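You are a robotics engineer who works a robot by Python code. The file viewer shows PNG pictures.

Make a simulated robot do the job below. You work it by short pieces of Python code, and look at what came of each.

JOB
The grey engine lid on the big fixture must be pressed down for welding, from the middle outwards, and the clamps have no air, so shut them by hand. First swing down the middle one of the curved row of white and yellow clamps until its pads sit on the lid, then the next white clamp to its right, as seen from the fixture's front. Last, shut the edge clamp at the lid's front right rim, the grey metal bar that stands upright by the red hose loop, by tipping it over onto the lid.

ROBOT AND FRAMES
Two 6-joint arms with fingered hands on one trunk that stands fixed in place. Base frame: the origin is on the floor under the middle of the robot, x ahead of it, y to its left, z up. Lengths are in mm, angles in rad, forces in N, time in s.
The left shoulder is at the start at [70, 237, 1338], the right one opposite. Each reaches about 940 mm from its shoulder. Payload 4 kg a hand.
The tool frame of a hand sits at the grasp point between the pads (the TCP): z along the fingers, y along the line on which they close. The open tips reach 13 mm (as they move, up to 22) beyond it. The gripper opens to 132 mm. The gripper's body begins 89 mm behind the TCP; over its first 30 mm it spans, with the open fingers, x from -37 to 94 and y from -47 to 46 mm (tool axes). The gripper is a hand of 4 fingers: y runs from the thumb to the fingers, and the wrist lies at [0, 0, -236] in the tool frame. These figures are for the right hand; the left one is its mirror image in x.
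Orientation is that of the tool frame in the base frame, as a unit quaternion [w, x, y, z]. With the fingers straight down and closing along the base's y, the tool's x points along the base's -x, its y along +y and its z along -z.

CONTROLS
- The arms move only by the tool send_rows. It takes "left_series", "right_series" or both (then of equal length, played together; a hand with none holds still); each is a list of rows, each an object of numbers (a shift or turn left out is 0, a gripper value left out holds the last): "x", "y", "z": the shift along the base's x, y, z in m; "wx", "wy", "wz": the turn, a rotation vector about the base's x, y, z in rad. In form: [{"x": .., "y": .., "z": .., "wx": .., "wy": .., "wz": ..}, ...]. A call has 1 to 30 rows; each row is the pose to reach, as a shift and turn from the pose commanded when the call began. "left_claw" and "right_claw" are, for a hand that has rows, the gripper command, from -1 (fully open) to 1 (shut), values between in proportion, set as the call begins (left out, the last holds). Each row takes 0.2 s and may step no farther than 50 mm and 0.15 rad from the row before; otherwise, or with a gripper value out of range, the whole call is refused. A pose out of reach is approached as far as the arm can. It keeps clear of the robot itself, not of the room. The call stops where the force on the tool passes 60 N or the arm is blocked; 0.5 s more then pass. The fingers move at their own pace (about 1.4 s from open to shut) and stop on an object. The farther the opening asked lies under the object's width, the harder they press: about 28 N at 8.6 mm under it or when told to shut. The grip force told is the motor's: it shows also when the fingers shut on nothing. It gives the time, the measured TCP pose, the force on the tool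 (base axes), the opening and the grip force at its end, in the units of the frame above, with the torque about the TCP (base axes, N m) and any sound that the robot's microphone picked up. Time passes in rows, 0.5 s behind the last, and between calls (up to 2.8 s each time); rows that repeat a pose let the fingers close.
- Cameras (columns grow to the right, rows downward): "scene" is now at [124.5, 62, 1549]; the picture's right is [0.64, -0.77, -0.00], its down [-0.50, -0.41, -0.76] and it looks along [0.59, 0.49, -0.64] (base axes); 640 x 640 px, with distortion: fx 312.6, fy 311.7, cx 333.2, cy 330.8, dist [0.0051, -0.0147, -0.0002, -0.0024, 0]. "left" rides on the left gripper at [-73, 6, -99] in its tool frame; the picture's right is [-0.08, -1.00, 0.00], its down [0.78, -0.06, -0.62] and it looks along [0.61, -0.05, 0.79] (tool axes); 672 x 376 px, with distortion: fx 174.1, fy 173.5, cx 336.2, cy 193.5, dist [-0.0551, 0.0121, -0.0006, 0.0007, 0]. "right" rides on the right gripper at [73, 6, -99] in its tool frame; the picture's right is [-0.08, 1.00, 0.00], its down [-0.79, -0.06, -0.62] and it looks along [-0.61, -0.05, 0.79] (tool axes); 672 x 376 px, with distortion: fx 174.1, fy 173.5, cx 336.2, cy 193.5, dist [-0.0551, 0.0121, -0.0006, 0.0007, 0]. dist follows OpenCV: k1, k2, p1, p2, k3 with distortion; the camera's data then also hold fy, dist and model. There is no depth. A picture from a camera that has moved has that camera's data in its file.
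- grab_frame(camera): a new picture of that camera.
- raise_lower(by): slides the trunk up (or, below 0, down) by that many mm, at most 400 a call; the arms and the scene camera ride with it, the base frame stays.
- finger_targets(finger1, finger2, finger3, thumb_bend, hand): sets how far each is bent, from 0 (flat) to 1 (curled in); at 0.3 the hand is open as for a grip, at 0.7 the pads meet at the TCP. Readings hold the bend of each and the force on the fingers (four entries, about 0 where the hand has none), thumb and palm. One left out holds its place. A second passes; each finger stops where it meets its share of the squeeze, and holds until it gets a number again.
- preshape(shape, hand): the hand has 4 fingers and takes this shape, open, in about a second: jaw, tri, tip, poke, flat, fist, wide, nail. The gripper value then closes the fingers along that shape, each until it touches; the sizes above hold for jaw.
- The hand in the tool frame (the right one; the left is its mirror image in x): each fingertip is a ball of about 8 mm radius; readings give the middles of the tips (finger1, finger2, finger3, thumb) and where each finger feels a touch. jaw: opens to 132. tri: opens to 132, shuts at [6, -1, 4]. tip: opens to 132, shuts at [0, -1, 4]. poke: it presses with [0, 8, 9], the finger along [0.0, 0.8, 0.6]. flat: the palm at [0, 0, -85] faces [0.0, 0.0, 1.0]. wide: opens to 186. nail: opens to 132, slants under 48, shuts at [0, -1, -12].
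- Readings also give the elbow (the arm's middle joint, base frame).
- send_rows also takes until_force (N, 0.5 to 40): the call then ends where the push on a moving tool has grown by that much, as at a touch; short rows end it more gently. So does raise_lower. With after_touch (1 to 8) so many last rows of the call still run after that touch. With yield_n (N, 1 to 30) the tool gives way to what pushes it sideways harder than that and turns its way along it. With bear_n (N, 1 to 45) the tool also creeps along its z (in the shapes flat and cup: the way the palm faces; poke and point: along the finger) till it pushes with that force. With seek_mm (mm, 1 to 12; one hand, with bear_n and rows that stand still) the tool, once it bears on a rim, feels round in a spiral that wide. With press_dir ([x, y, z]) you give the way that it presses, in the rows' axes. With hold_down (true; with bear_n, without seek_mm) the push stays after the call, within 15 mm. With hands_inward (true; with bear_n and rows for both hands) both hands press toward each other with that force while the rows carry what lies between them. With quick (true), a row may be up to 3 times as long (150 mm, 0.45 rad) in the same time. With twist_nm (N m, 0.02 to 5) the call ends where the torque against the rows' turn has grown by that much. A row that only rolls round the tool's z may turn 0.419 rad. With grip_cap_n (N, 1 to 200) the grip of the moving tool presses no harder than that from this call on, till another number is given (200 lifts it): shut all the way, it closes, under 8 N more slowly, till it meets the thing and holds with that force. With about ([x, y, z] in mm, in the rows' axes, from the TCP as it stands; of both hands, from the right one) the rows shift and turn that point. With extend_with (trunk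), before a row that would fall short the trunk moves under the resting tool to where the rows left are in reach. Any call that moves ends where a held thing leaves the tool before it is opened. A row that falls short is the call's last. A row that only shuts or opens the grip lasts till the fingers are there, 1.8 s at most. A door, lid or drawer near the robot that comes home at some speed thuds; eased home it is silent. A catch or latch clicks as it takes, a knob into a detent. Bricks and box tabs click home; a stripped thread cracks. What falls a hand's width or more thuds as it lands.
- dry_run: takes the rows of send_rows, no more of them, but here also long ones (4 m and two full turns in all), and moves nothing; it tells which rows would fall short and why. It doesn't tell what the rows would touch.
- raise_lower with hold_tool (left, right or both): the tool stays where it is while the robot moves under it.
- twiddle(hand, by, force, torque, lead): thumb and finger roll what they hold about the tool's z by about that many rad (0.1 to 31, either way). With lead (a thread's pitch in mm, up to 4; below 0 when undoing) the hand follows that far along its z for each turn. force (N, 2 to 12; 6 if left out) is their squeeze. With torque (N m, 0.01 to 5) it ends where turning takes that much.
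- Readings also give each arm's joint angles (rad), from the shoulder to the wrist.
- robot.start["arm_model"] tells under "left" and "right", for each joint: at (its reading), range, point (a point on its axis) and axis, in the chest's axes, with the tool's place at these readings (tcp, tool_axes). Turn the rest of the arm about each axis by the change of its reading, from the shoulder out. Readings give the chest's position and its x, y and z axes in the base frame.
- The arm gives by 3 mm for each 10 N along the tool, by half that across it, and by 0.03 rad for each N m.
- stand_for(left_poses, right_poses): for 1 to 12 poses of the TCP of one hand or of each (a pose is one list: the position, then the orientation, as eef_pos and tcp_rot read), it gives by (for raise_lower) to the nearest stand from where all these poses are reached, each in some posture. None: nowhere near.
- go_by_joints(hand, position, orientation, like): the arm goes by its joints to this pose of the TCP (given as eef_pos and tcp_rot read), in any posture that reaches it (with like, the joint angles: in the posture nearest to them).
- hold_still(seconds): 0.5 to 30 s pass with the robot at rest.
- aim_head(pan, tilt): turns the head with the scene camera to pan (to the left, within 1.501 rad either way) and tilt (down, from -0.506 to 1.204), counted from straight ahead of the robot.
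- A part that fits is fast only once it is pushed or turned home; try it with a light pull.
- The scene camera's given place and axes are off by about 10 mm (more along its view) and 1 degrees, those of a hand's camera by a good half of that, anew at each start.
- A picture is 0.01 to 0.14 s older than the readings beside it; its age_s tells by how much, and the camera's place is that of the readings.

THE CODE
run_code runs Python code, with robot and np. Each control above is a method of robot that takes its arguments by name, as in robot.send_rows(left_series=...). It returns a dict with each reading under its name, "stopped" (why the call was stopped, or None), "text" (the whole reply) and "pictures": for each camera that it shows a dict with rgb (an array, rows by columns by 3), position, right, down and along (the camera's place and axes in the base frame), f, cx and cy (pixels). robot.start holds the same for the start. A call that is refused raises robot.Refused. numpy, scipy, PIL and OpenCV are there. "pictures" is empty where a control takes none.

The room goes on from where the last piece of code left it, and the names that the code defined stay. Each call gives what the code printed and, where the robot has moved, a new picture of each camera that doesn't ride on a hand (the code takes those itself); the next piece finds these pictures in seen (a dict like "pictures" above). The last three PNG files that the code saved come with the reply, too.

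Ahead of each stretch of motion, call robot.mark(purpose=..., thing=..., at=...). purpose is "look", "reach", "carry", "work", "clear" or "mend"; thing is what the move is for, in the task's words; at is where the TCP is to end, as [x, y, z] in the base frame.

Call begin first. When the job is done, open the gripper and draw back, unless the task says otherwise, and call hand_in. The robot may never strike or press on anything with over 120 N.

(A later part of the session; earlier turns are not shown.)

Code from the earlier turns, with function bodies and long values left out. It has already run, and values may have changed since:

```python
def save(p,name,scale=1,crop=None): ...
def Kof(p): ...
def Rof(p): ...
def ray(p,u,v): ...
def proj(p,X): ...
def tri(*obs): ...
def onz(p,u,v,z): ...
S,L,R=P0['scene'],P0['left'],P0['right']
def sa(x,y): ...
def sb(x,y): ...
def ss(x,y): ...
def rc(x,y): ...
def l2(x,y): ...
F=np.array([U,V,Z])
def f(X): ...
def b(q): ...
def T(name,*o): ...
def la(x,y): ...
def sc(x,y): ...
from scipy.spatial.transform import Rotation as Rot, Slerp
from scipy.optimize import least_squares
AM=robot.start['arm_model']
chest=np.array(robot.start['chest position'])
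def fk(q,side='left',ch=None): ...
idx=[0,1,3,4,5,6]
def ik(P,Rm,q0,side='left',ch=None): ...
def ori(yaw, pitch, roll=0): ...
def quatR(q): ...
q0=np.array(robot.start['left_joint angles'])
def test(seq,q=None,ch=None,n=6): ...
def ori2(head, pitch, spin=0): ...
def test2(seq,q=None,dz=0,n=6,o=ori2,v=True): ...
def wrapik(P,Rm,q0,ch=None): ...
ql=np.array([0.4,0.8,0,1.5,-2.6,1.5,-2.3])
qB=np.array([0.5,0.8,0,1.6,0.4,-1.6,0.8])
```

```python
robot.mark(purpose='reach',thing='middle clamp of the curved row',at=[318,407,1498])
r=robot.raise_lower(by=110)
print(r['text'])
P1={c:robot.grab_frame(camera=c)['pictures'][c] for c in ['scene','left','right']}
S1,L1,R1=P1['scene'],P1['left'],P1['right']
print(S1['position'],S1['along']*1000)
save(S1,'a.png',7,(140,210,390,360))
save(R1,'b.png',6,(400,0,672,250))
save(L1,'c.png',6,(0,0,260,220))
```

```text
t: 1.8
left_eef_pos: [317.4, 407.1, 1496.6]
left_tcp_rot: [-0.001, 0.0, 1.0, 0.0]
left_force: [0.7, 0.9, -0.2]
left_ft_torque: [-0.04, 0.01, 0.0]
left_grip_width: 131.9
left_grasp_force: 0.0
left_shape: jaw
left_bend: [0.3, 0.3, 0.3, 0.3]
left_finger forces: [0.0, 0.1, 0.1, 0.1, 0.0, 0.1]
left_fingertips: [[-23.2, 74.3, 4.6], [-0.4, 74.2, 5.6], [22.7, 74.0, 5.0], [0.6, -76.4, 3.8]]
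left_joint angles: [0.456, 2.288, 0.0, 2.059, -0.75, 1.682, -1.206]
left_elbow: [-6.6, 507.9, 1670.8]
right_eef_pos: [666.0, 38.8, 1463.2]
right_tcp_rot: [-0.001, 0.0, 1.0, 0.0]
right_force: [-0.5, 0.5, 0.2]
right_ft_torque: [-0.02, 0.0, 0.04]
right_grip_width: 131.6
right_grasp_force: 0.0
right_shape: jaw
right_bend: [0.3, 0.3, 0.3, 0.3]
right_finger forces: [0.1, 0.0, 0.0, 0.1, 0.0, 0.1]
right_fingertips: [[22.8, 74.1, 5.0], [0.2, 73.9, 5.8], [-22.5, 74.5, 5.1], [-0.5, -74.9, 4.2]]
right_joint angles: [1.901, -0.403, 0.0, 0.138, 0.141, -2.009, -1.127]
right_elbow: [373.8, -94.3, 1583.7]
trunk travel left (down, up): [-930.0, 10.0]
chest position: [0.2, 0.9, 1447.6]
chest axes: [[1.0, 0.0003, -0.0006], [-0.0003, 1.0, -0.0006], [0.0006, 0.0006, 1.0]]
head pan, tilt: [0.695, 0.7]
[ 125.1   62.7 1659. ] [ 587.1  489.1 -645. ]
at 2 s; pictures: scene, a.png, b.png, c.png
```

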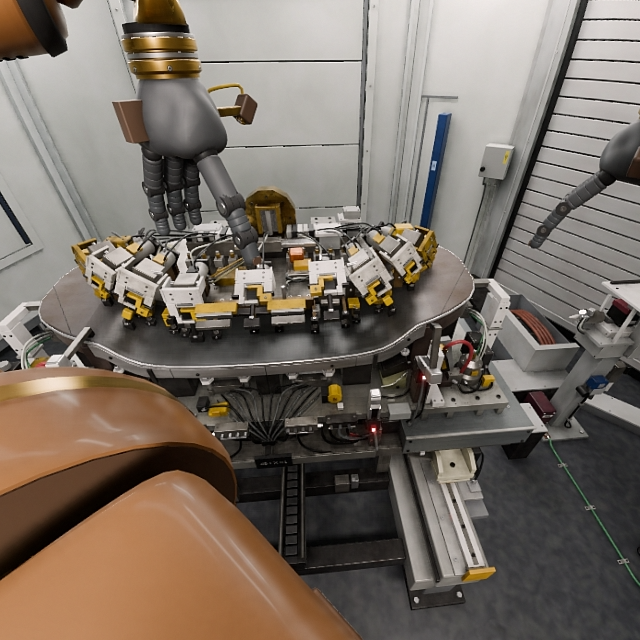

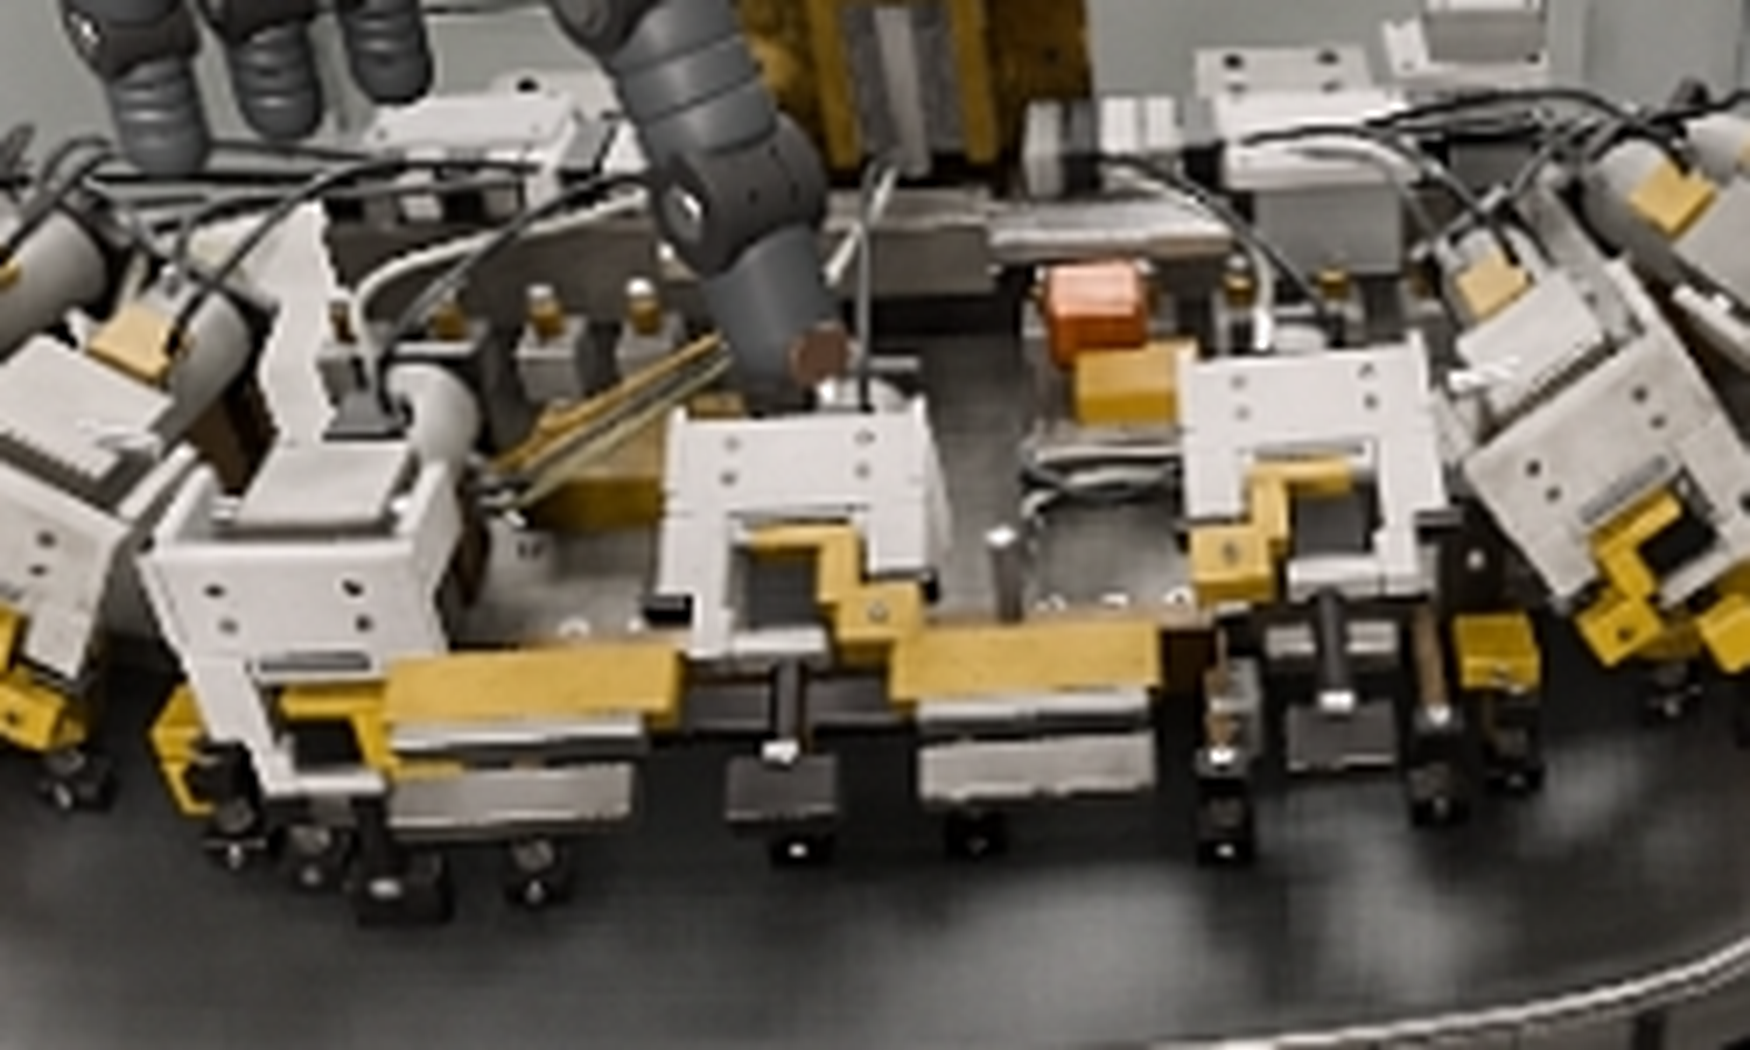

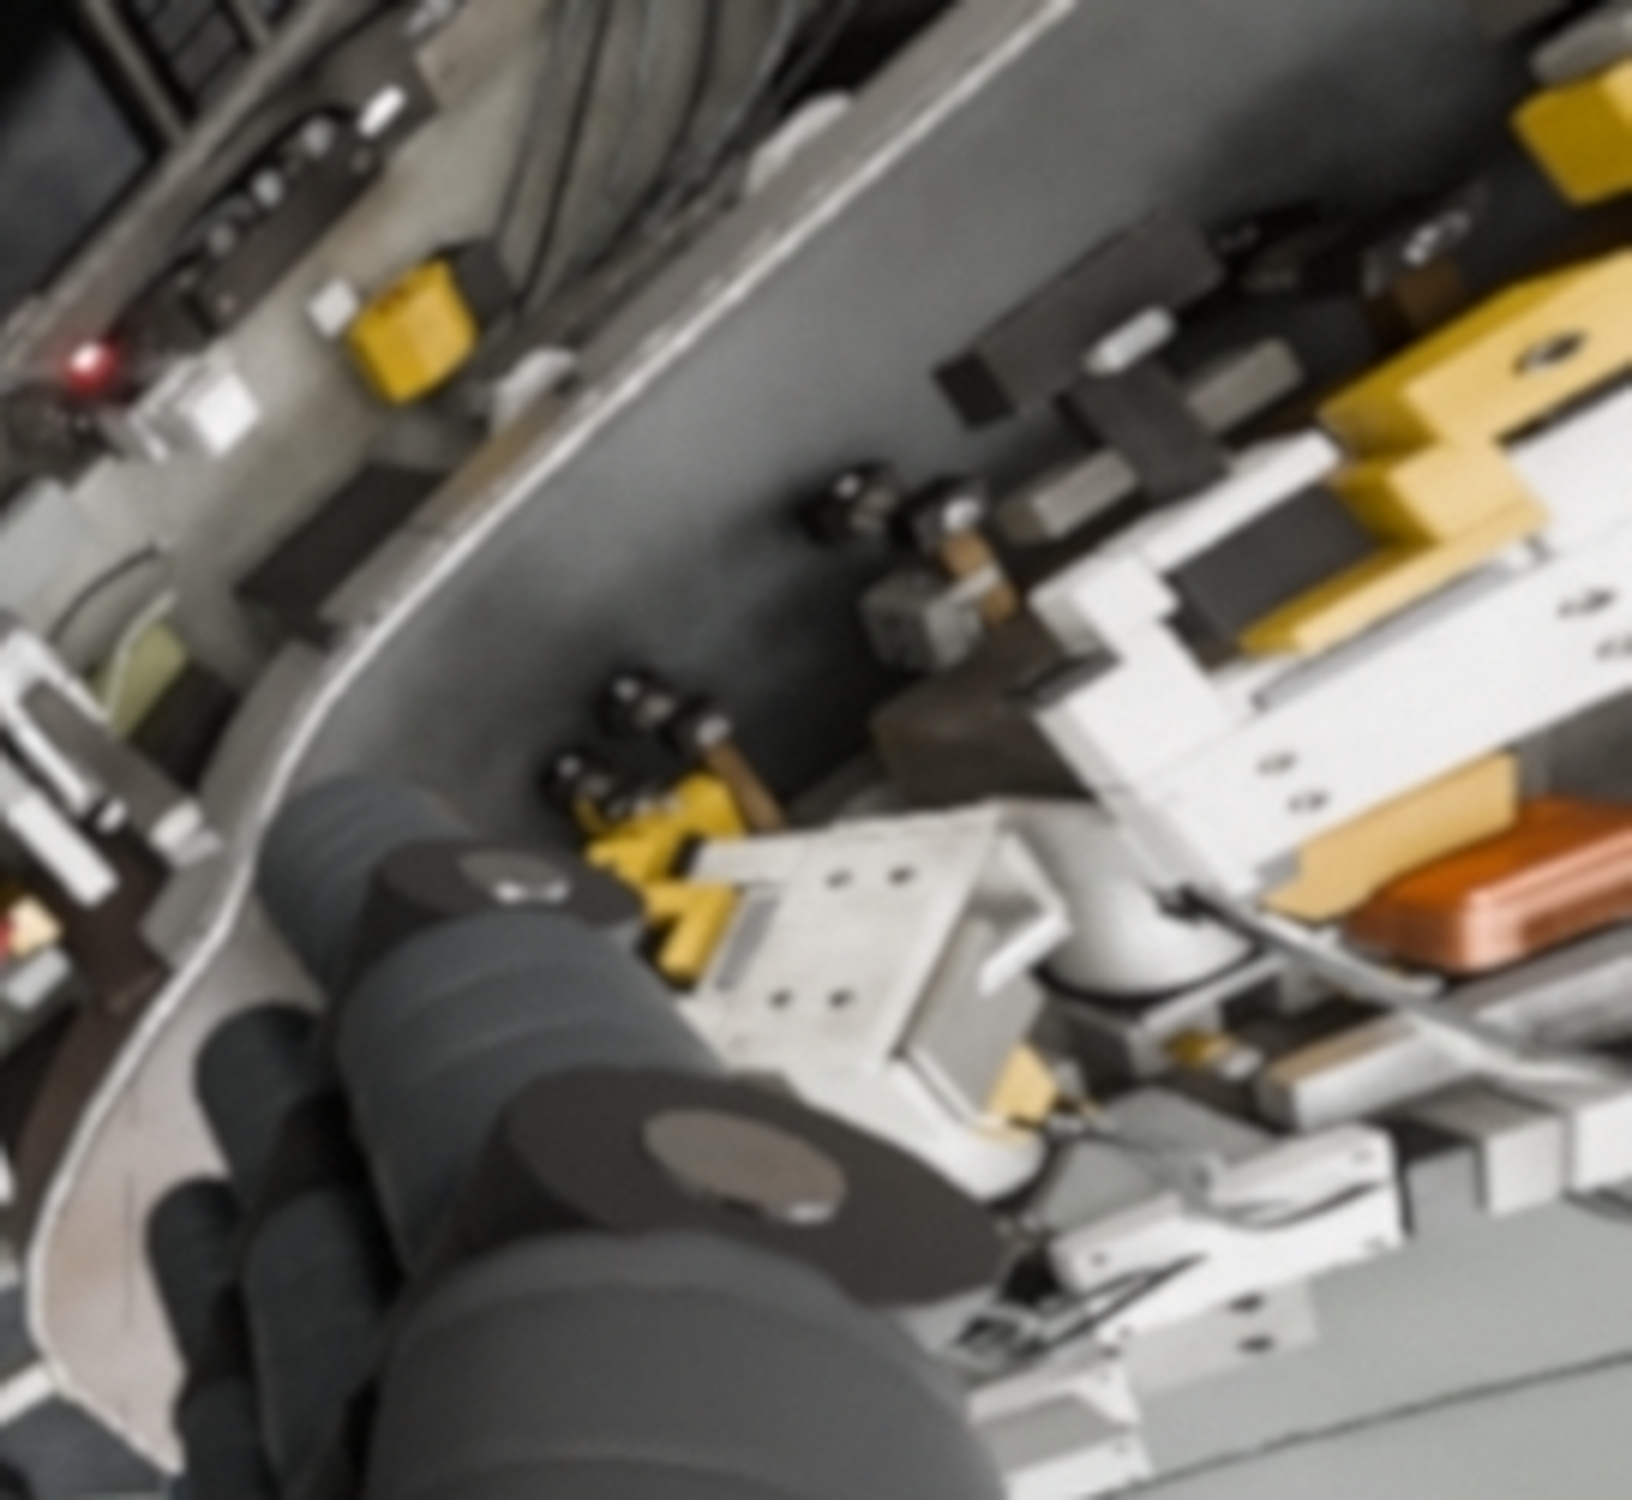

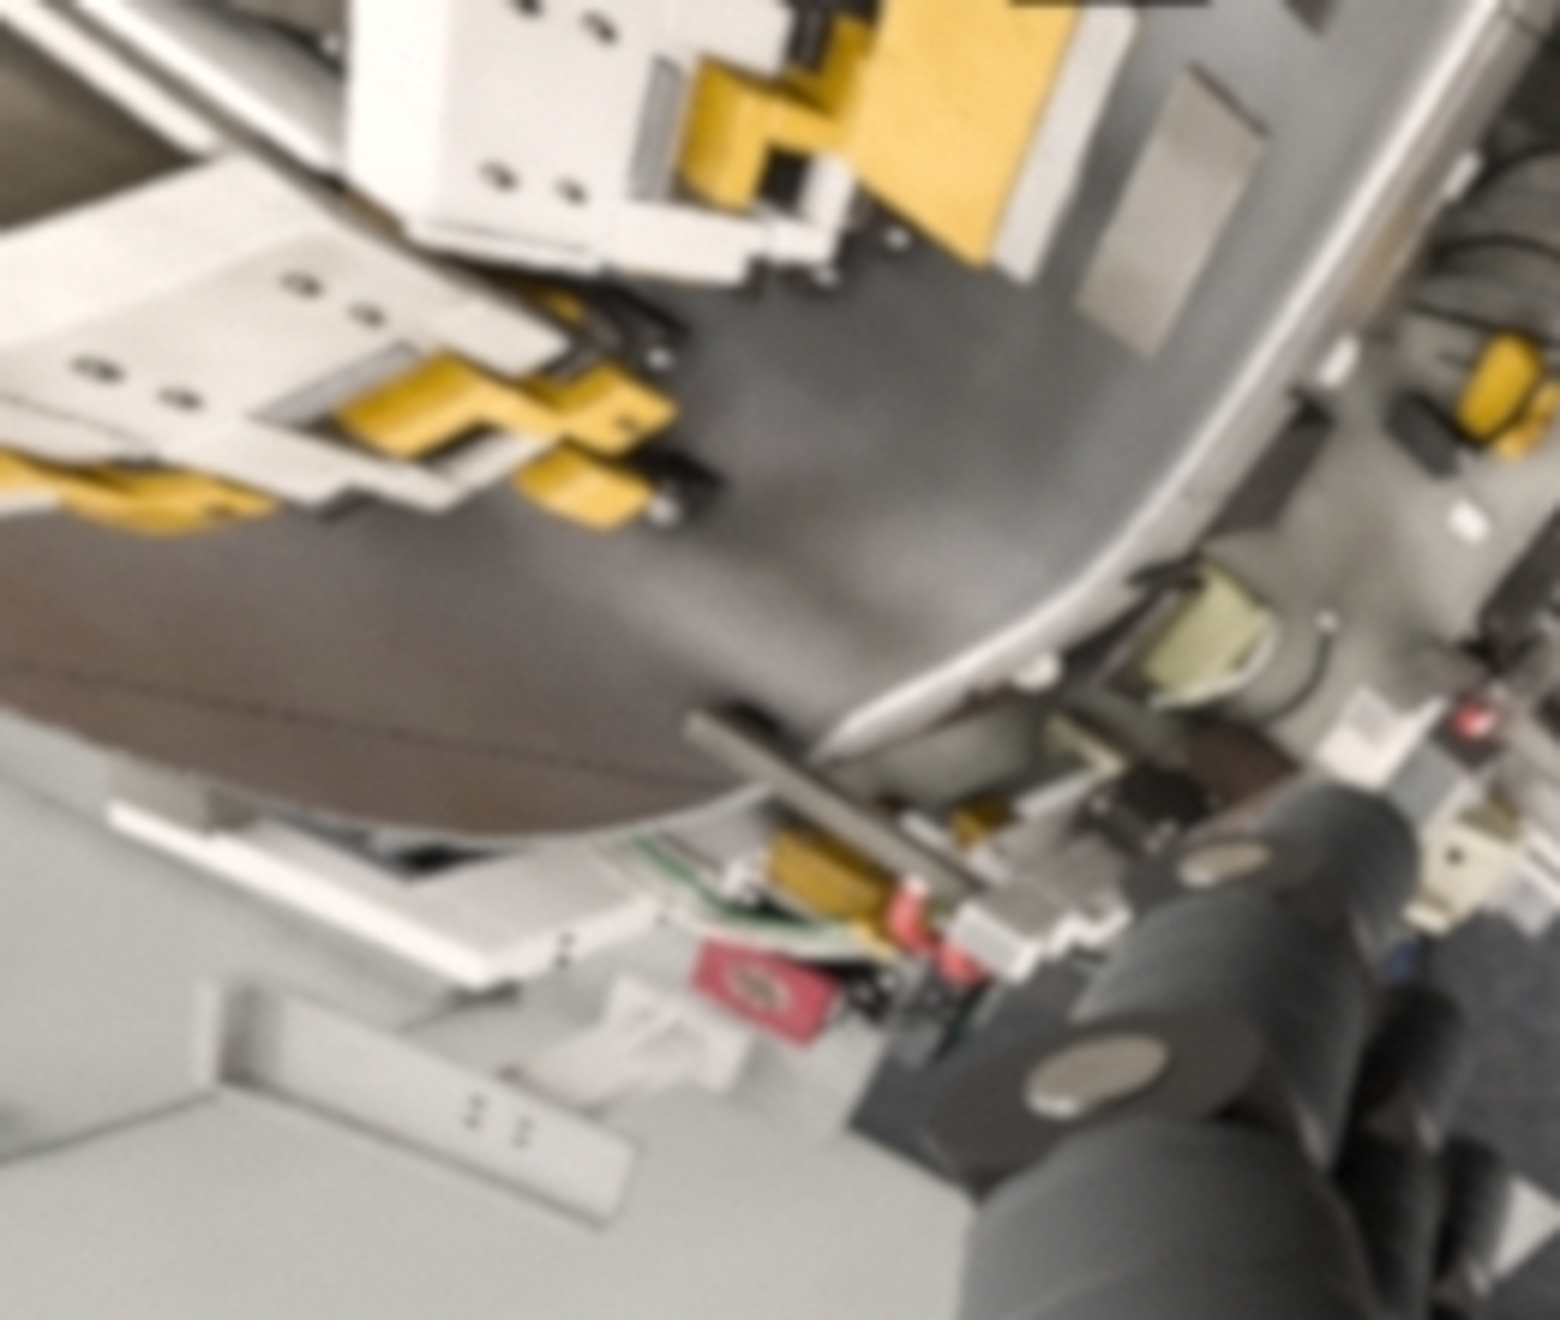

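```python
def ta(x,y): return (S1,140+x/7-.5,210+y/7-.5)
def rb(x,y): return (R1,400+x/6-.5,y/6-.5)
def lb(x,y): return (L1,x/6-.5,y/6-.5)
for p in (S,S1): p['cam']='scene'
for p in (L,L1): p['cam']='left'
for p in (R,R1): p['cam']='right'
OBS={
'R_TL':[sa(1228,323),ta(1240,382),rb(1620,650)],
'R_BL':[sa(1230,355),ta(1241,413),rb(1588,602)],
'R_TR':[sa(1366,313),ta(1368,371),rb(1308,802)],
'R_BR':[sa(1369,344),ta(1371,401),rb(1277,764)],
'R_yh':[sa(1216,492),ta(1232,552),rb(1552,352)],
'R_bolt':[sa(1333,643),ta(1337,699),rb(1130,340)],
'R_padFR':[sa(1395,706),ta(1395,762),rb(975,345)],
'R_legR':[sa(1440,565),ta(1435,568),rb(1130,555)],
'L1_TL':[sa(113,544),ta(215,590),lb(500,177)],
'L1_BL':[sa(126,589),ta(229,626),lb(570,189)],
'L1_TR':[sa(262,542),ta(353,587),lb(525,7)],
'L1_BR':[sa(274,587),ta(364,623),lb(598,28)],
'L2_TL':[sc(757,412),lb(98,371)],
'L2_BL':[sc(752,450),lb(181,397)],
'L2_TR':[sc(909,490),ta(46,539),lb(301,286)],
'L2_BR':[sc(901,525),ta(38,570),lb(367,313)],
'L2_yh':[sc(878,695),ta(13,718),la(170,410),lb(628,424)],
'R2_TL':[sa(1546,425),ta(1534,468),rc(1382,850),rb(901,875)],
'R2_BL':[sa(1566,457),ta(1553,494),rc(1287,852),rb(838,879)],
'R2_TR':[sa(1660,341),ta(1640,394),rc(1305,986),rb(840,999)],
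'R2_BR':[sa(1681,373),ta(1659,421),rc(1217,978),rb(780,999)],
'pad1':[sa(1215,862),ta(1225,849),rc(1255,420),rb(848,485)],
'pad2':[sa(1444,820),ta(1441,803),rc(990,628),rb(627,688)],
'bolt':[sa(1210,745),ta(1220,755),rc(1420,442),rb(962,512)],
'led':[ss(1129,831),rc(443,300),rb(90,360)],
'hole1':[sb(575,957),rc(183,716)],
'hole2':[sb(757,943),rc(104,793)],
'hole3':[sb(913,932),rc(40,853)],
'M_ycorner':[sa(288,660),ta(385,722),la(575,205),lb(982,268)],
'M_padFL':[sa(295,755),ta(387,828),la(865,352),lb(1150,358)],
'M_padFR':[sa(560,742),ta(630,817),la(980,45),lb(1268,132)],
'M_padBL':[sa(303,722),ta(393,782),la(735,272),lb(1078,310)],
'M_padBR':[sa(562,708),ta(632,762),lb(1190,65)],
'Lbartip':[sc(445,808),la(388,800),lb(688,732)],
'padL':[sc(765,797),la(310,530),lb(662,510)],
'padL2':[sc(948,800),ta(66,797),la(285,328),lb(660,355)],
}
CAMS=['scene','left','right']
OFF=np.zeros((3,6))
def corr(p,off=None):
    o=(OFF if off is None else off)[CAMS.index(p['cam'])]
    Rm=Rof(p);Rn=Rot.from_rotvec(o[3:]).as_matrix()@Rm
    q=dict(p);q['position']=p['position']+Rm.T@o[:3];q['right'],q['down'],q['along']=Rn;return q
def BA(OBS,show=True):
    global OFF
    names=list(OBS);X0=np.array([tri(*OBS[n])[0] for n in names])
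    sig=np.array([[6,6,10,.012,.012,.012],[3.5,3.5,5,.007,.007,.007],[3.5,3.5,5,.007,.007,.007]])
    def res(x):
        off=x[:18].reshape(3,6)*sig;X=x[18:].reshape(-1,3);r=[x[:18]];cache={}
        for n,Xi in zip(names,X):
            for p,u,v in OBS[n]:
                if id(p) not in cache: cache[id(p)]=corr(p,off)
                r.append((proj(cache[id(p)],Xi)[0]-[u,v])/.5)
        return np.concatenate(r)
    s=least_squares(res,np.r_[np.zeros(18),X0.ravel()],loss='soft_l1')
    OFF=s.x[:18].reshape(3,6)*sig;X=s.x[18:].reshape(-1,3);out={}
    for n,Xi in zip(names,X):
        out[n]=f(Xi)
        if show: print(n,f(Xi),[round(float(np.linalg.norm(proj(corr(p),Xi)[0]-[u,v])),1) for p,u,v in OBS[n]])
    print(OFF*[1,1,1,57.3,57.3,57.3]);return out
PT=BA(OBS)
```

```text
R_TL [  74.2  926.6 1240.2] [0.2, 0.1, 0.1]
R_BL [  73.8  909.6 1234.7] [0.1, 0.2, 0.0]
R_TR [ 125.4  925.9 1242.1] [0.1, 0.2, 0.0]
R_BR [ 125.2  910.8 1236.2] [0.1, 0.4, 0.1]
R_yh [  65.3  835.8 1217. ] [0.4, 0.3, 0.1]
R_bolt [ 100.6  779.7 1186.1] [0.3, 0.4, 0.4]
R_padFR [ 119.4  756.9 1174. ] [0.4, 0.2, 0.4]
R_legR [ 138.3  807.5 1225.7] [10.4, 0.7, 0.9]
L1_TL [-329.9  895.3 1186.2] [0.1, 0.1, 0.0]
L1_BL [-331.6  897.1 1167.7] [0.4, 0.3, 0.2]
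L1_TR [-278.3  894.  1185.3] [0.2, 0.3, 0.4]
L1_BR [-280.2  896.7 1166.2] [0.2, 0.3, 0.1]
L2_TL [-437.6  920.4 1229.9] [0.0, 0.0]
L2_BL [-446.5  922.1 1215.3] [0.1, 0.1]
L2_TR [-395.4  915.1 1201.1] [0.1, 0.1, 0.1]
L2_BR [-403.9  916.3 1186.8] [0.2, 0.1, 0.2]
L2_yh [-436.3  909.3 1121.5] [0.1, 0.1, 0.2, 0.3]
R2_TL [ 191.3  906.5 1205.5] [0.5, 0.1, 0.3, 0.3]
R2_BL [ 200.2  908.9 1191.1] [0.5, 0.2, 0.5, 0.5]
R2_TR [ 233.9  913.1 1233.1] [0.5, 0.2, 0.4, 0.4]
R2_BR [ 243.3  914.7 1219. ] [0.2, 0.3, 0.1, 0.3]
pad1 [  57.8  898.6 1020.2] [0.2, 0.2, 0.2, 0.3]
pad2 [ 157.8  913.6 1024.2] [0.3, 1.0, 0.2, 0.4]
bolt [  58.6  906.7 1068.3] [1.1, 0.3, 0.1, 0.3]
led [213.3 654.2 827.6] [0.4, 0.4, 0.3]
hole1 [480.1 717.3 853.9] [0.2, 0.2]
hole2 [559.4 717.  854.7] [0.2, 0.3]
hole3 [628.3 715.9 855.1] [0.0, 0.1]
M_ycorner [-241.2  797.3 1188.2] [0.2, 0.1, 0.4, 0.8]
M_padFL [-235.   761.1 1170. ] [1.7, 1.0, 0.4, 0.2]
M_padFR [-151.9  759.4 1170.3] [2.0, 0.8, 0.4, 1.2]
M_padBL [-237.6  782.4 1173.9] [0.4, 0.7, 0.5, 1.2]
M_padBR [-152.9  779.8 1176.4] [0.1, 0.4, 0.3]
Lbartip [-596.9  888.5 1094.2] [0.3, 0.4, 0.4]
padL [-513.7  933.5 1066.8] [0.6, 0.6, 0.2]
padL2 [-462.4  960.9 1042.1] [0.2, 0.3, 0.4, 0.3]
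[[ 7.4  1.8  3.3 -0.4  0.2 -0.2]
 [ 0.3  6.6 -4.2  0.4 -0.2 -0.2]
 [ 2.  -1.4  8.4  0.3  0.  -0.4]]
at 2 s; pictures: none, as the robot has not moved
```

```python
def C(o): return (corr(o[0]),o[1],o[2])
def TT(name,*o):
    X,e=tri(*[C(k) for k in o]);print(name,f(X),e);return f(X)
def onv(o,v):
    p,d=ray(*C(o));p=f(p);d=f(d);return p+d*(v-p[1])/d[1]
def onzz(o,z):
    p,d=ray(*C(o));p=f(p);d=f(d);return p+d*(z-p[2])/d[2]
for v in [910,920,930]:
    a=onv(ta(732,443),v);c=onv(ta(865,437),v);print(v,a,c,np.linalg.norm(a-c))
a=onv(ta(1240,382),926);c=onv(ta(1368,371),926);print('ref',np.linalg.norm(a-c))
TT('M plate TL',sa(610,352),ta(677,412))
TT('M plate TR',sa(880,345),ta(918,398))
TT('M bolt',sa(722,695),ta(780,748))
TT('Rbar FL',sa(845,640),ta(892,700))
TT('Rbar FR',sa(1138,622),ta(1158,682))
TT('Rbar BR',sa(1133,562),ta(1155,620))
TT('Lbar BL',sa(293,603),ta(390,663),la(262,20),lb(850,165))
TT('Lbar BR',sa(612,587),ta(680,645))
for pt in [ta(892,700),ta(1158,682)]: print(onzz(pt,1189))
for pt in [ta(895,640),ta(1155,620)]: print(onzz(pt,1197))
chest1=np.array(r['chest position'])
test2([(-45,740,1320,15,30,0),(-45,790,1260,8,48,0),(-45,813,1205,5,52,0),(-45,845,1100,5,40,0),(-45,900,1058,5,25,0)],q=qB,dz=110)
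```

```text
910 [-124.6  910.  1232.3] [ -73.5  910.  1232.3] 51.119765952957565
920 [-126.9  920.  1226.9] [ -75.1  920.  1226.8] 51.77806630118949
930 [-129.2  930.  1221.4] [ -76.7  930.  1221.4] 52.436366649421416
ref 51.37725732969723
M plate TL [-148.6  929.3 1236.5] [1.0, 1.0]
M plate TR [ -55.9  949.7 1227.3] [0.2, 0.2]
M bolt [-102.9  787.6 1173.7] [0.1, 0.1]
Rbar FL [ -60.3  790.  1190.7] [0.0, 0.0]
Rbar FR [  36.   789.3 1192.7] [0.2, 0.2]
Rbar BR [  35.5  821.6 1198.3] [0.2, 0.2]
Lbar BL [-245.6  828.3 1193.4] [0.9, 0.6, 1.4, 1.6]
Lbar BR [-140.   825.5 1195.7] [0.4, 0.4]
[ -60.7  792.4 1189. ]
[  35.7  794.5 1189. ]
[ -60.4  819.4 1197. ]
[  35.7  823.5 1197. ]
(-45, 740, 1320, 15, 30, 0) q [0.21, 1.09, 0.0, 2.28, 0.18, -1.95, 1.23] e 0.0 elbow [-297.2  488.  1291.3] wrist [   7.9  542.3 1438.2]
(-45, 790, 1260, 8, 48, 0) q [0.18, 1.25, 0.0, 2.02, 0.64, -1.66, 1.22] e 0.0 elbow [-321.6  494.2 1340. ] wrist [ -23.   633.4 1435.6]
(-45, 813, 1205, 5, 52, 0) q [0.16, 1.16, 0.0, 1.89, 0.62, -1.55, 1.09] e 0.0 elbow [-311.9  487.3 1308.8] wrist [ -32.4  668.1 1391.2]
(-45, 845, 1100, 5, 40, 0) q [0.03, 0.89, 0.0, 1.76, 0.15, -1.26, 1.08] e 0.0 elbow [-287.8  441.3 1221.8] wrist [ -29.3  664.7 1251.9]
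(-45, 900, 1058, 5, 25, 0) q [0.09, 0.69, 0.0, 1.48, -0.3, -0.91, 1.17] e 0.0 elbow [-239.8  418.6 1174.2] wrist [ -26.4  686.7 1157.9]
at 2 s; pictures: none, as the robot has not moved
```

```python
def toquat(Rm):
    x,y,z,w=Rot.from_matrix(Rm).as_quat();return [float(w),float(x),float(y),float(z)]
tp=(-45,750,1315);Rt=ori2(14,28)
qt,e=ik(b(tp),Rt,qB,ch=chest1);print(qt.round(2).tolist(),e)
robot.mark(purpose='reach',thing='middle clamp of the curved row',at=b(tp).round().tolist())
try:
    r=robot.go_by_joints(hand='left',position=b(tp).tolist(),orientation=toquat(Rt),like=qt.tolist())
    print(r['text'])
    L2=robot.grab_frame(camera='left')['pictures']['left'];L2['cam']='left'
    save(L2,'a.png',2.5)
except robot.Refused as ex: print('refused',ex)
```

```text
[0.16, 1.1, 0.0, 2.27, 0.15, -1.88, 1.25] 5.590819406233188e-13
t: 8.8
left_eef_pos: [496.8, 559.7, 1314.5]
left_tcp_rot: [0.137, 0.229, 0.825, 0.497]
left_force: [-0.3, -0.6, 0.9]
left_ft_torque: [0.0, 0.01, -0.01]
left_grip_width: 132.0
left_grasp_force: 0.2
left_shape: jaw
left_bend: [0.3, 0.3, 0.3, 0.3]
left_finger forces: [0.1, 0.0, 0.0, 0.1, 0.1, 0.0]
left_fingertips: [[-23.2, 74.3, 4.6], [-0.4, 74.2, 5.6], [22.7, 74.0, 5.0], [0.6, -76.4, 3.8]]
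left_joint angles: [0.168, 1.093, 0.0, 2.265, 0.134, -1.885, 1.236]
left_elbow: [130.8, 555.1, 1291.0]
right_eef_pos: [663.3, 37.5, 1465.7]
right_tcp_rot: [0.0, 0.0, 1.0, 0.001]
right_force: [-1.1, -1.0, -1.2]
right_ft_torque: [0.0, -0.01, 0.0]
right_grip_width: 131.6
right_grasp_force: 0.2
right_shape: jaw
right_bend: [0.3, 0.3, 0.3, 0.3]
right_finger forces: [0.0, 0.0, 0.0, 0.0, 0.0, 0.0]
right_fingertips: [[22.8, 74.1, 5.0], [0.2, 73.9, 5.8], [-22.5, 74.5, 5.1], [-0.5, -74.9, 4.2]]
right_joint angles: [1.901, -0.403, 0.0, 0.138, 0.141, -2.009, -1.127]
right_elbow: [367.0, -99.3, 1581.8]
trunk travel left (down, up): [-930.0, 10.0]
chest position: [-2.9, -0.1, 1447.3]
chest axes: [[1.0, -0.0015, 0.0012], [0.0015, 1.0, 0.0001], [-0.0012, -0.0001, 1.0]]
head pan, tilt: [0.695, 0.7]
at 9 s; pictures: scene, a.png
```

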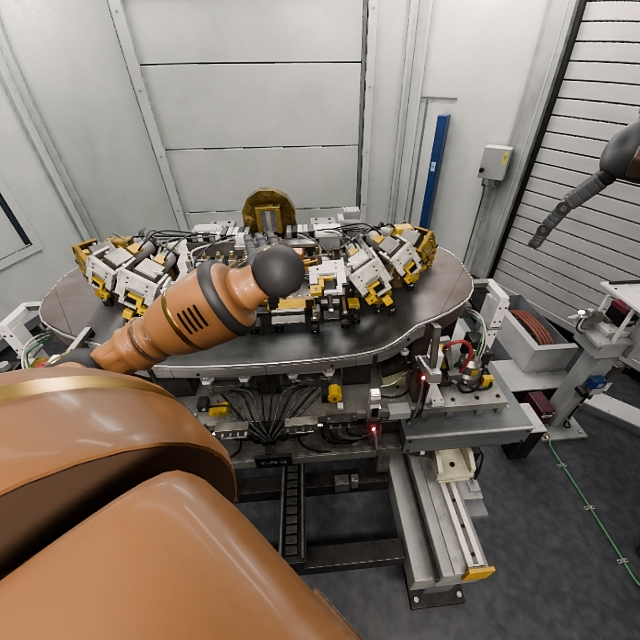

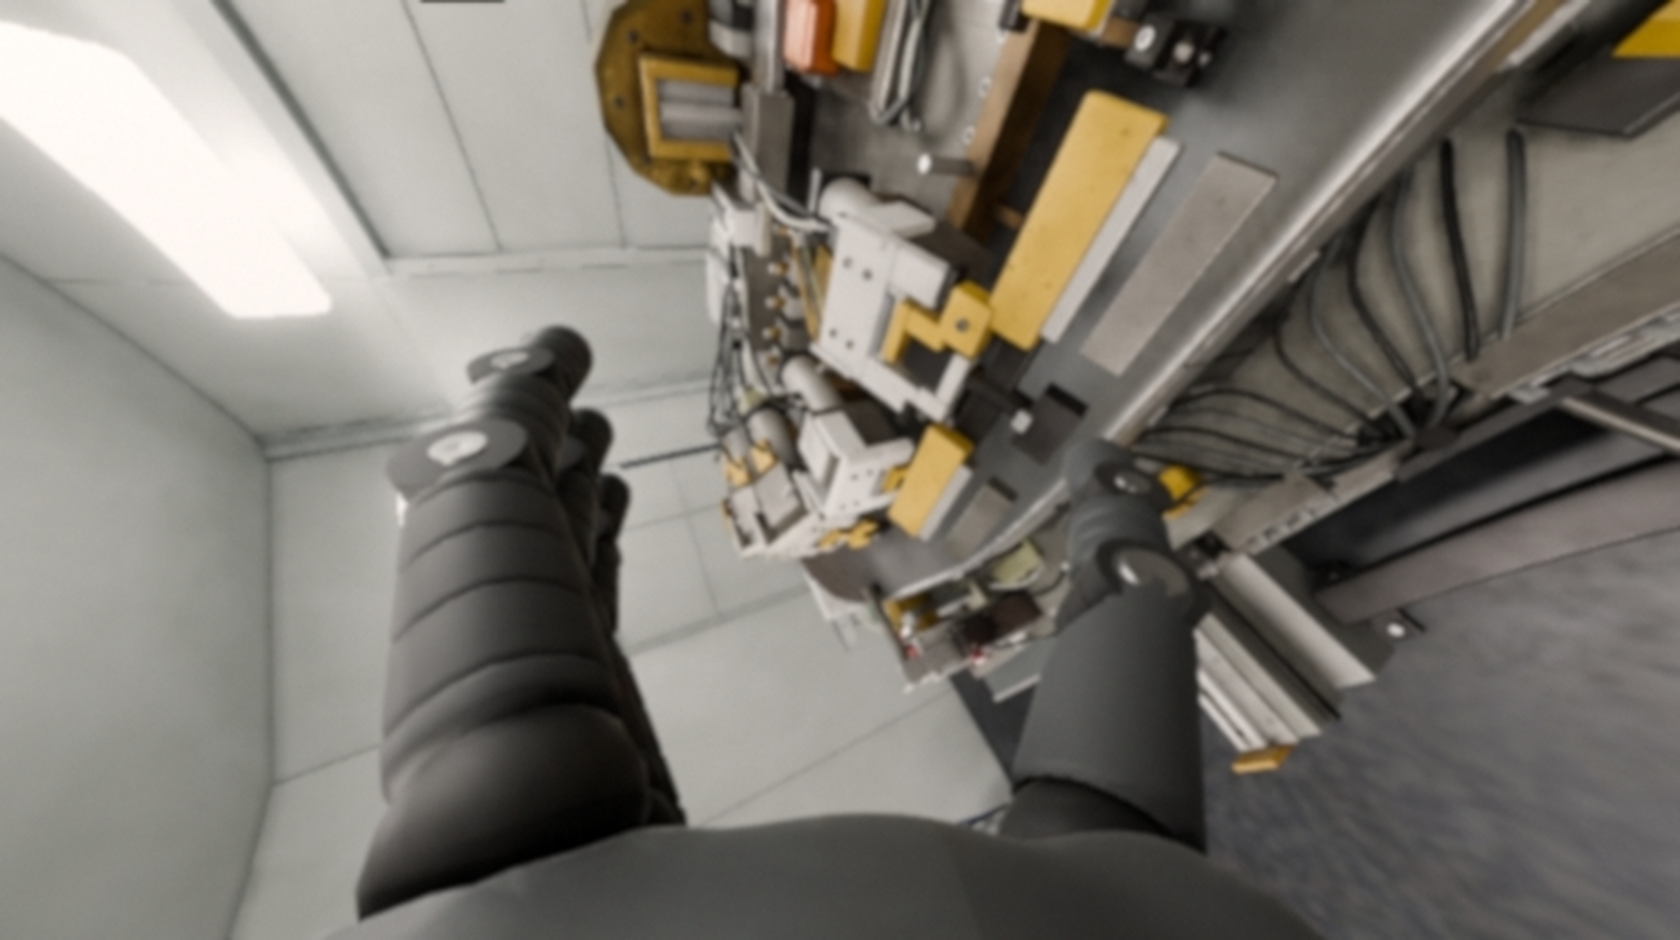

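```python
save(L2,'a.png',7,(300,0,530,230))
def l3(x,y): return (L2,x/2.5-.5,y/2.5-.5)
OBS.update({
'M_TL':[ta(732,443),l3(832,333)],
'M_BL':[ta(730,478),l3(850,344)],
'M_TR':[ta(865,437),l3(848,262)],
'M_BR':[ta(862,470),l3(868,274)],
'M_yh':[ta(877,610),l3(963,324)],
'M_bolt':[sa(722,695),ta(780,748),l3(1020,420)],
'Rbar_FL':[sa(845,640),ta(892,700),l3(1028,349)],
'Rbar_FR':[sa(1138,622),ta(1158,682),l3(1165,118)],
'Rbar_BR':[sa(1133,562),ta(1155,620),l3(1090,90)],
'Rpad_FR':[ta(1153,785),l3(1277,177)],
'Rpad_FL':[ta(922,798),l3(1118,377)],
'Rpad_BR':[ta(1152,733),l3(1218,152)],
'pin':[sa(972,520),ta(1001,537),l3(926,163)],
})
OBS['M_ycorner'].append(l3(918,537)); OBS['bolt'].append(l3(1146,38)); OBS['pad1'].append(l3(1205,58))
OBS.pop('R_legR')
PT=BA(OBS)
```

```text
R_TL [  72.7  932.8 1231.3] [0.2, 0.1, 0.2]
R_BL [  72.3  915.7 1225.8] [0.2, 0.2, 0.0]
R_TR [ 123.9  932.  1233.2] [0.2, 0.2, 0.0]
R_BR [ 123.7  916.9 1227.3] [0.1, 0.3, 0.1]
R_yh [  63.8  841.9 1208.2] [0.5, 0.3, 0.2]
R_bolt [  99.1  785.7 1177.3] [0.1, 0.3, 0.3]
R_padFR [ 117.8  762.9 1165.2] [0.3, 0.1, 0.2]
L1_TL [-331.   899.7 1178.2] [0.1, 0.1, 0.0]
L1_BL [-332.5  901.5 1159.6] [0.4, 0.3, 0.2]
L1_TR [-279.3  898.3 1177.3] [0.2, 0.3, 0.3]
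L1_BR [-281.1  901.  1158.2] [0.2, 0.3, 0.1]
L2_TL [-438.9  925.3 1221.6] [0.0, 0.0]
L2_BL [-447.7  927.  1207. ] [0.1, 0.1]
L2_TR [-396.5  919.8 1192.9] [0.1, 0.2, 0.1]
L2_BR [-405.   921.  1178.6] [0.2, 0.1, 0.3]
L2_yh [-437.3  913.8 1113.6] [0.1, 0.1, 0.2, 0.3]
R2_TL [ 189.9  912.7 1196.6] [0.6, 0.1, 0.4, 0.3]
R2_BL [ 198.8  915.  1182.2] [0.5, 0.2, 0.6, 0.4]
R2_TR [ 232.5  919.3 1224.3] [0.5, 0.1, 0.4, 0.4]
R2_BR [ 241.9  920.9 1210.2] [0.2, 0.3, 0.2, 0.3]
pad1 [  56.1  904.2 1011.2] [0.2, 0.3, 0.4, 0.3, 0.2]
pad2 [ 156.3  919.5 1015.3] [0.3, 1.0, 0.1, 0.4]
bolt [  55.9  914.7 1058.1] [1.2, 0.1, 0.2, 0.6, 0.3]
led [211.7 659.7 818.9] [0.4, 0.4, 0.4]
hole1 [478.8 723.4 844.5] [0.2, 0.3]
hole2 [558.3 723.2 845.1] [0.2, 0.3]
hole3 [627.3 722.3 845.4] [0.0, 0.1]
M_ycorner [-242.4  801.5 1180. ] [0.4, 0.2, 0.1, 0.8, 0.8]
M_padFL [-235.4  764.2 1163.3] [1.5, 1.0, 0.3, 0.3]
M_padFR [-152.6  762.5 1163.4] [1.8, 0.8, 0.4, 1.3]
M_padBL [-238.5  786.  1166.4] [0.5, 0.7, 0.6, 1.2]
M_padBR [-153.7  783.2 1169. ] [0.2, 0.5, 0.3]
Lbartip [-598.1  893.6 1086. ] [0.3, 0.4, 0.5]
padL [-514.8  938.4 1058.5] [0.6, 0.7, 0.3]
padL2 [-463.5  965.9 1033.8] [0.2, 0.2, 0.3, 0.4]
M_TL [-128.2  925.  1219.2] [0.3, 0.2]
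M_BL [-128.5  910.3 1211.8] [0.2, 0.1]
M_TR [ -76.6  925.6 1217.8] [0.1, 0.0]
M_BR [ -77.4  911.  1210.8] [0.3, 0.1]
M_yh [ -68.2  836.7 1193.6] [0.2, 0.1]
M_bolt [-103.8  790.4 1166.7] [0.1, 0.1, 0.0]
Rbar_FL [ -63.1  803.5 1177.2] [0.2, 0.3, 0.0]
Rbar_FR [  34.5  801.3 1180. ] [0.2, 0.3, 0.0]
Rbar_BR [  34.6  831.  1187.3] [0.4, 0.2, 0.1]
Rpad_FR [  30.2  765.  1159.7] [0.1, 0.0]
Rpad_FL [ -52.3  763.4 1161.6] [0.3, 0.1]
Rpad_BR [  31.   782.6 1170. ] [0.0, 0.0]
pin [ -34.2  985.  1132.2] [0.1, 0.3, 0.2]
[[ 5.8  5.4 13.1 -0.4  0.3 -0.2]
 [-2.7  1.8  0.8  0.3 -0.2 -0.4]
 [ 8.1 -3.  17.   0.2  0.1 -0.3]]
at 9 s; pictures: a.png
```

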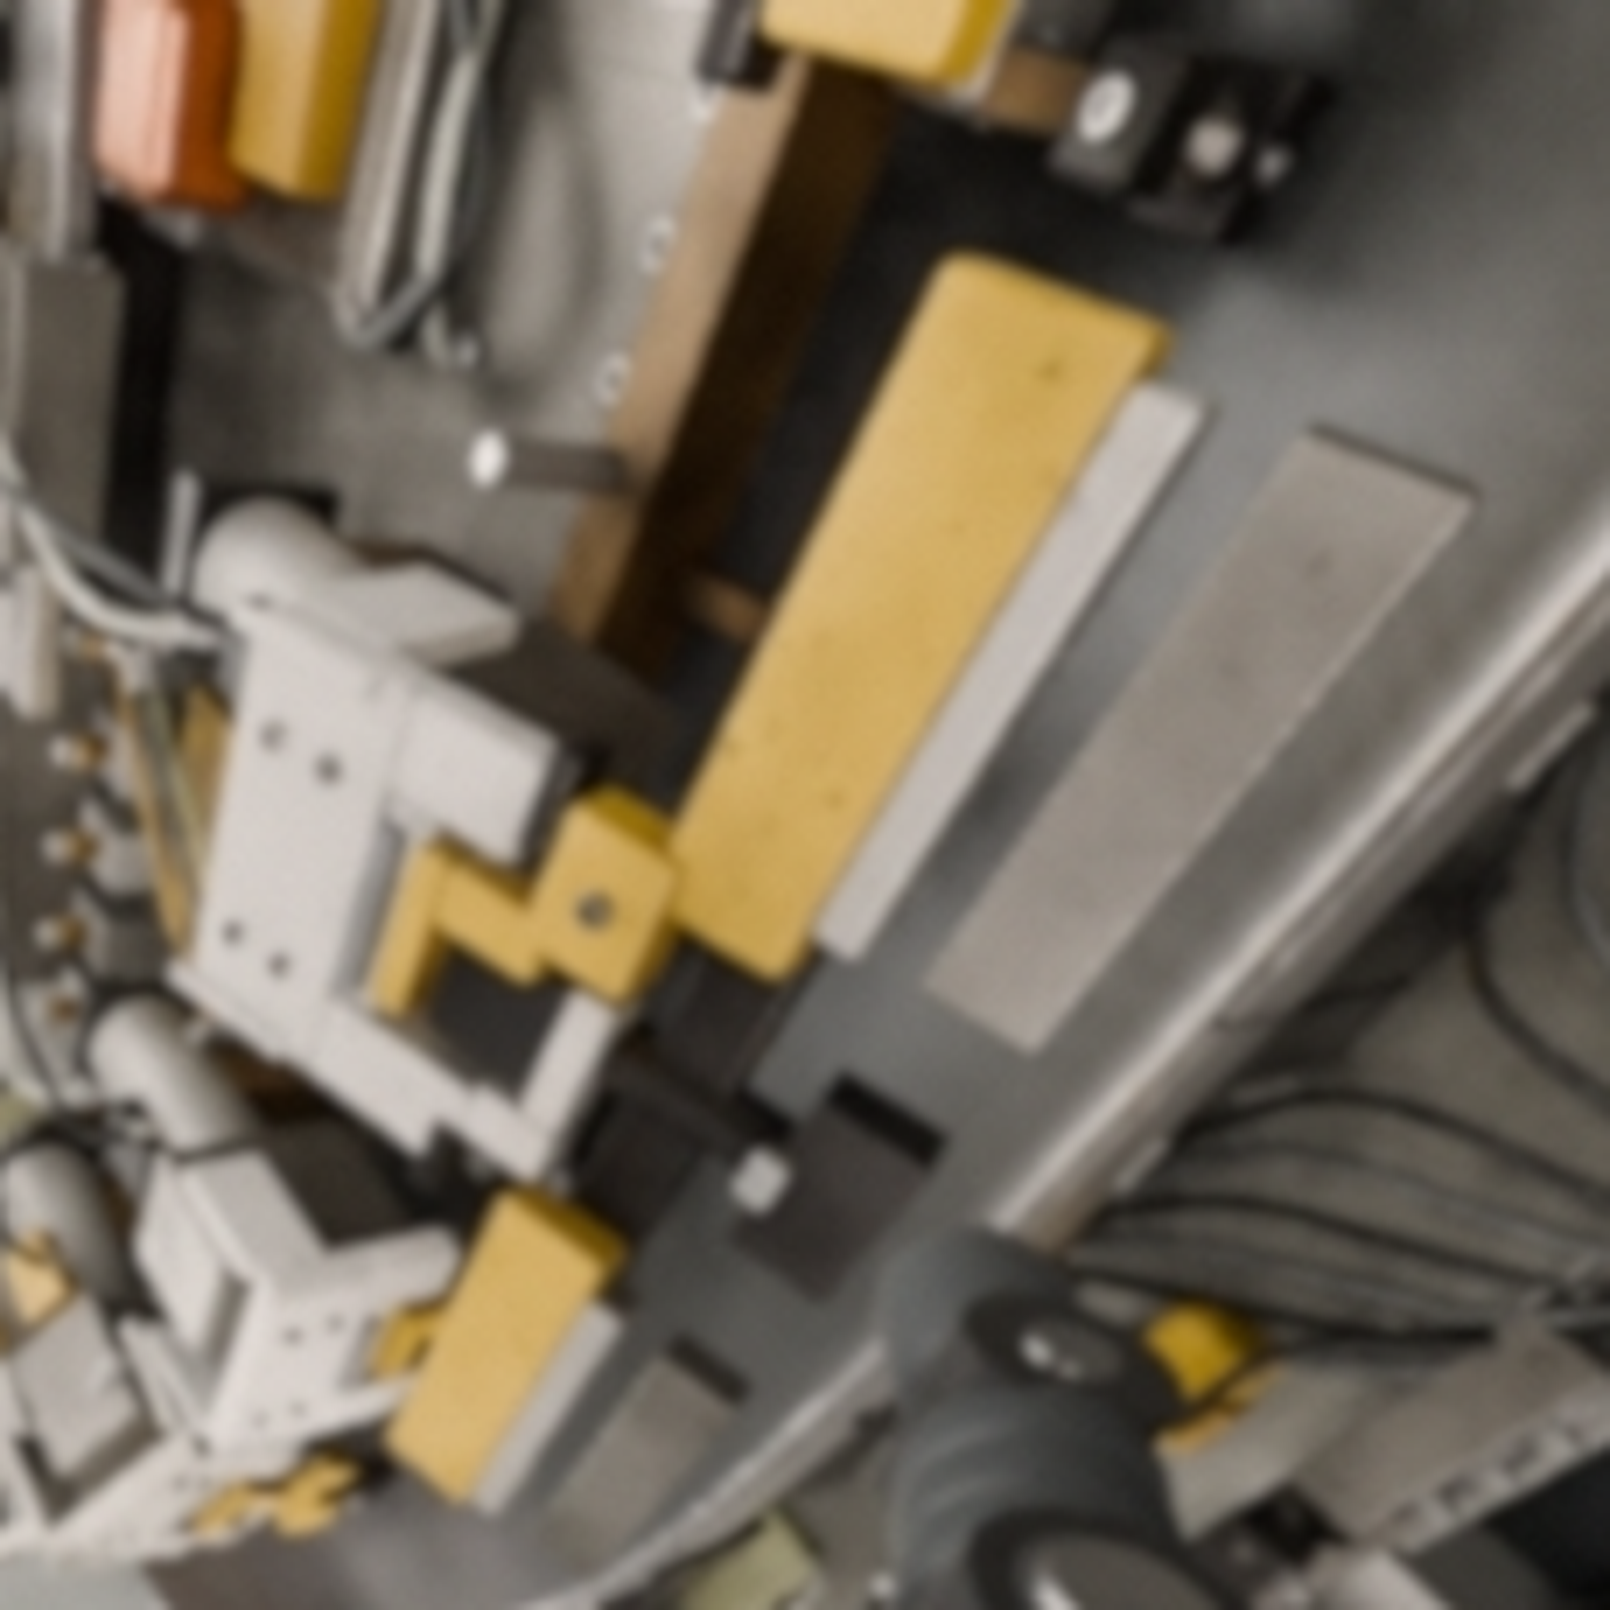

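```python
from scipy.interpolate import PchipInterpolator
def cur(r): return np.array(r['left_eef_pos'],float),quatR(r['left_tcp_rot'])
def mkrows(base,poses):
    P,Rm=base;rows=[]
    for p in poses:
        d=(b(p[:3])-P)/1000;w=Rot.from_matrix(ori2(*p[3:])@Rm.T).as_rotvec()
        rows.append(dict(x=float(d[0]),y=float(d[1]),z=float(d[2]),wx=float(w[0]),wy=float(w[1]),wz=float(w[2])))
    return rows
def path(way,n,ease=True):
    W=np.array(way,float);seg=np.linalg.norm(np.diff(W[:,:3],axis=0),axis=1)+2*np.linalg.norm(np.diff(W[:,3:],axis=0),axis=1)
    s=np.r_[0,np.cumsum(seg)]/seg.sum();t=np.arange(1,n+1)/n
    if ease: t=.5*t+.5*(3*t**2-2*t**3)
    return PchipInterpolator(s,W)(t)
def rep(r):
    print('t',r['t'],'stopped',r['stopped'],'tcp',f(r['left_eef_pos']),'F',f(r['left_force']),'tq',r['left_ft_torque'],'ff',r['left_finger forces'],'q',r['left_joint angles'])
    print('tips',r['left_fingertips'])
    for ln in r['text'].split('\n'):
        if not ln.startswith(('left_','right_','chest','trunk','head','t:')): print('  |',ln)
def gl(cam='left'):
    p=robot.grab_frame(camera=cam)['pictures'][cam];p['cam']=cam;return p
HM=np.array([945.,1172.]);FM=np.array([817.,1183.])
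def arc(H,F0,phi,u,head,p0,p1,phimax,tilt=19,off=15):
    a=np.radians(phi);Rr=np.array([[np.cos(a),-np.sin(a)],[np.sin(a),np.cos(a)]])
    n=Rr@np.array([-np.sin(np.radians(tilt)),np.cos(np.radians(tilt))])
    P=H+Rr@(F0-H)+off*n
    return np.array([u,P[0],P[1],head,p0+(p1-p0)*phi/phimax,0])
for ph in [0,20,40,60,76]: print(arc(HM,FM,ph,-36,3,55,22,76))
pre=arc(HM,FM,0,-36,3,55,22,76,off=33)
ps=path([(-45,750,1315,14,28,0),(-40,790,1268,7,46,0),pre],9)
rows=mkrows(cur(r),ps)
print(robot.dry_run(left_series=rows)['text'])
robot.mark(purpose='reach',thing='middle clamp of the curved row',at=b(arc(HM,FM,0,-36,3,55,22,76)[:3]).round().tolist())
r=robot.send_rows(left_series=rows,left_claw=1);rep(r)
L3=gl()
r=robot.send_rows(left_series=mkrows(cur(r),[arc(HM,FM,0,-36,3,55,22,76,off=o) for o in np.linspace(29,3,7)]),until_force=3);rep(r)
L4=gl();save(L4,'a.png',2.5)
```

```text
[ -36.   812.1 1197.2    3.    55.     0. ]
[ -36.   811.5 1150.2    3.    46.3    0. ]
[ -36.   827.  1105.9    3.    37.6    0. ]
[ -36.   856.7 1069.5    3.    28.9    0. ]
[ -36.   888.4 1049.2    3.    22.     0. ]
every row is in reach
left fingertips at the last pose, as now bent (base frame): [[606.0, 630.0, 1253.0], [589.0, 645.0, 1253.0], [572.0, 661.0, 1253.0], [506.0, 553.0, 1168.0]]
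t 11.3 stopped None tcp [ -36.9  808.4 1213.5] F [-0.4 -0.2 -0.3] tq [0.0, 0.01, 0.05] ff [0.0, 0.1, 0.0, 0.0, 0.1, 0.1] q [0.234, 1.114, 0.0, 1.862, 0.658, -1.621, 1.005]
tips [[-22.9, 43.9, 5.1], [-0.1, 43.7, 4.5], [22.5, 43.8, 4.7], [0.2, -50.9, 4.2]]
  | left joints allow a turn about the tool's z of: [4.014, -1.92]
t 15.0 stopped None tcp [ -35.7  816.6 1188. ] F [-0.  -0.4  0.7] tq [-0.01, -0.01, 0.01] ff [0.0, 0.0, 0.0, 0.1, 0.0, 0.0] q [0.195, 1.08, 0.0, 1.831, 0.611, -1.559, 0.991]
tips [[-23.0, -6.2, -0.2], [0.5, 7.9, 6.5], [23.3, -6.4, 1.4], [-0.2, -3.1, 1.2]]
  | left joints allow a turn about the tool's z of: [4.014, -1.92]
at 16 s; pictures: scene, a.png
```

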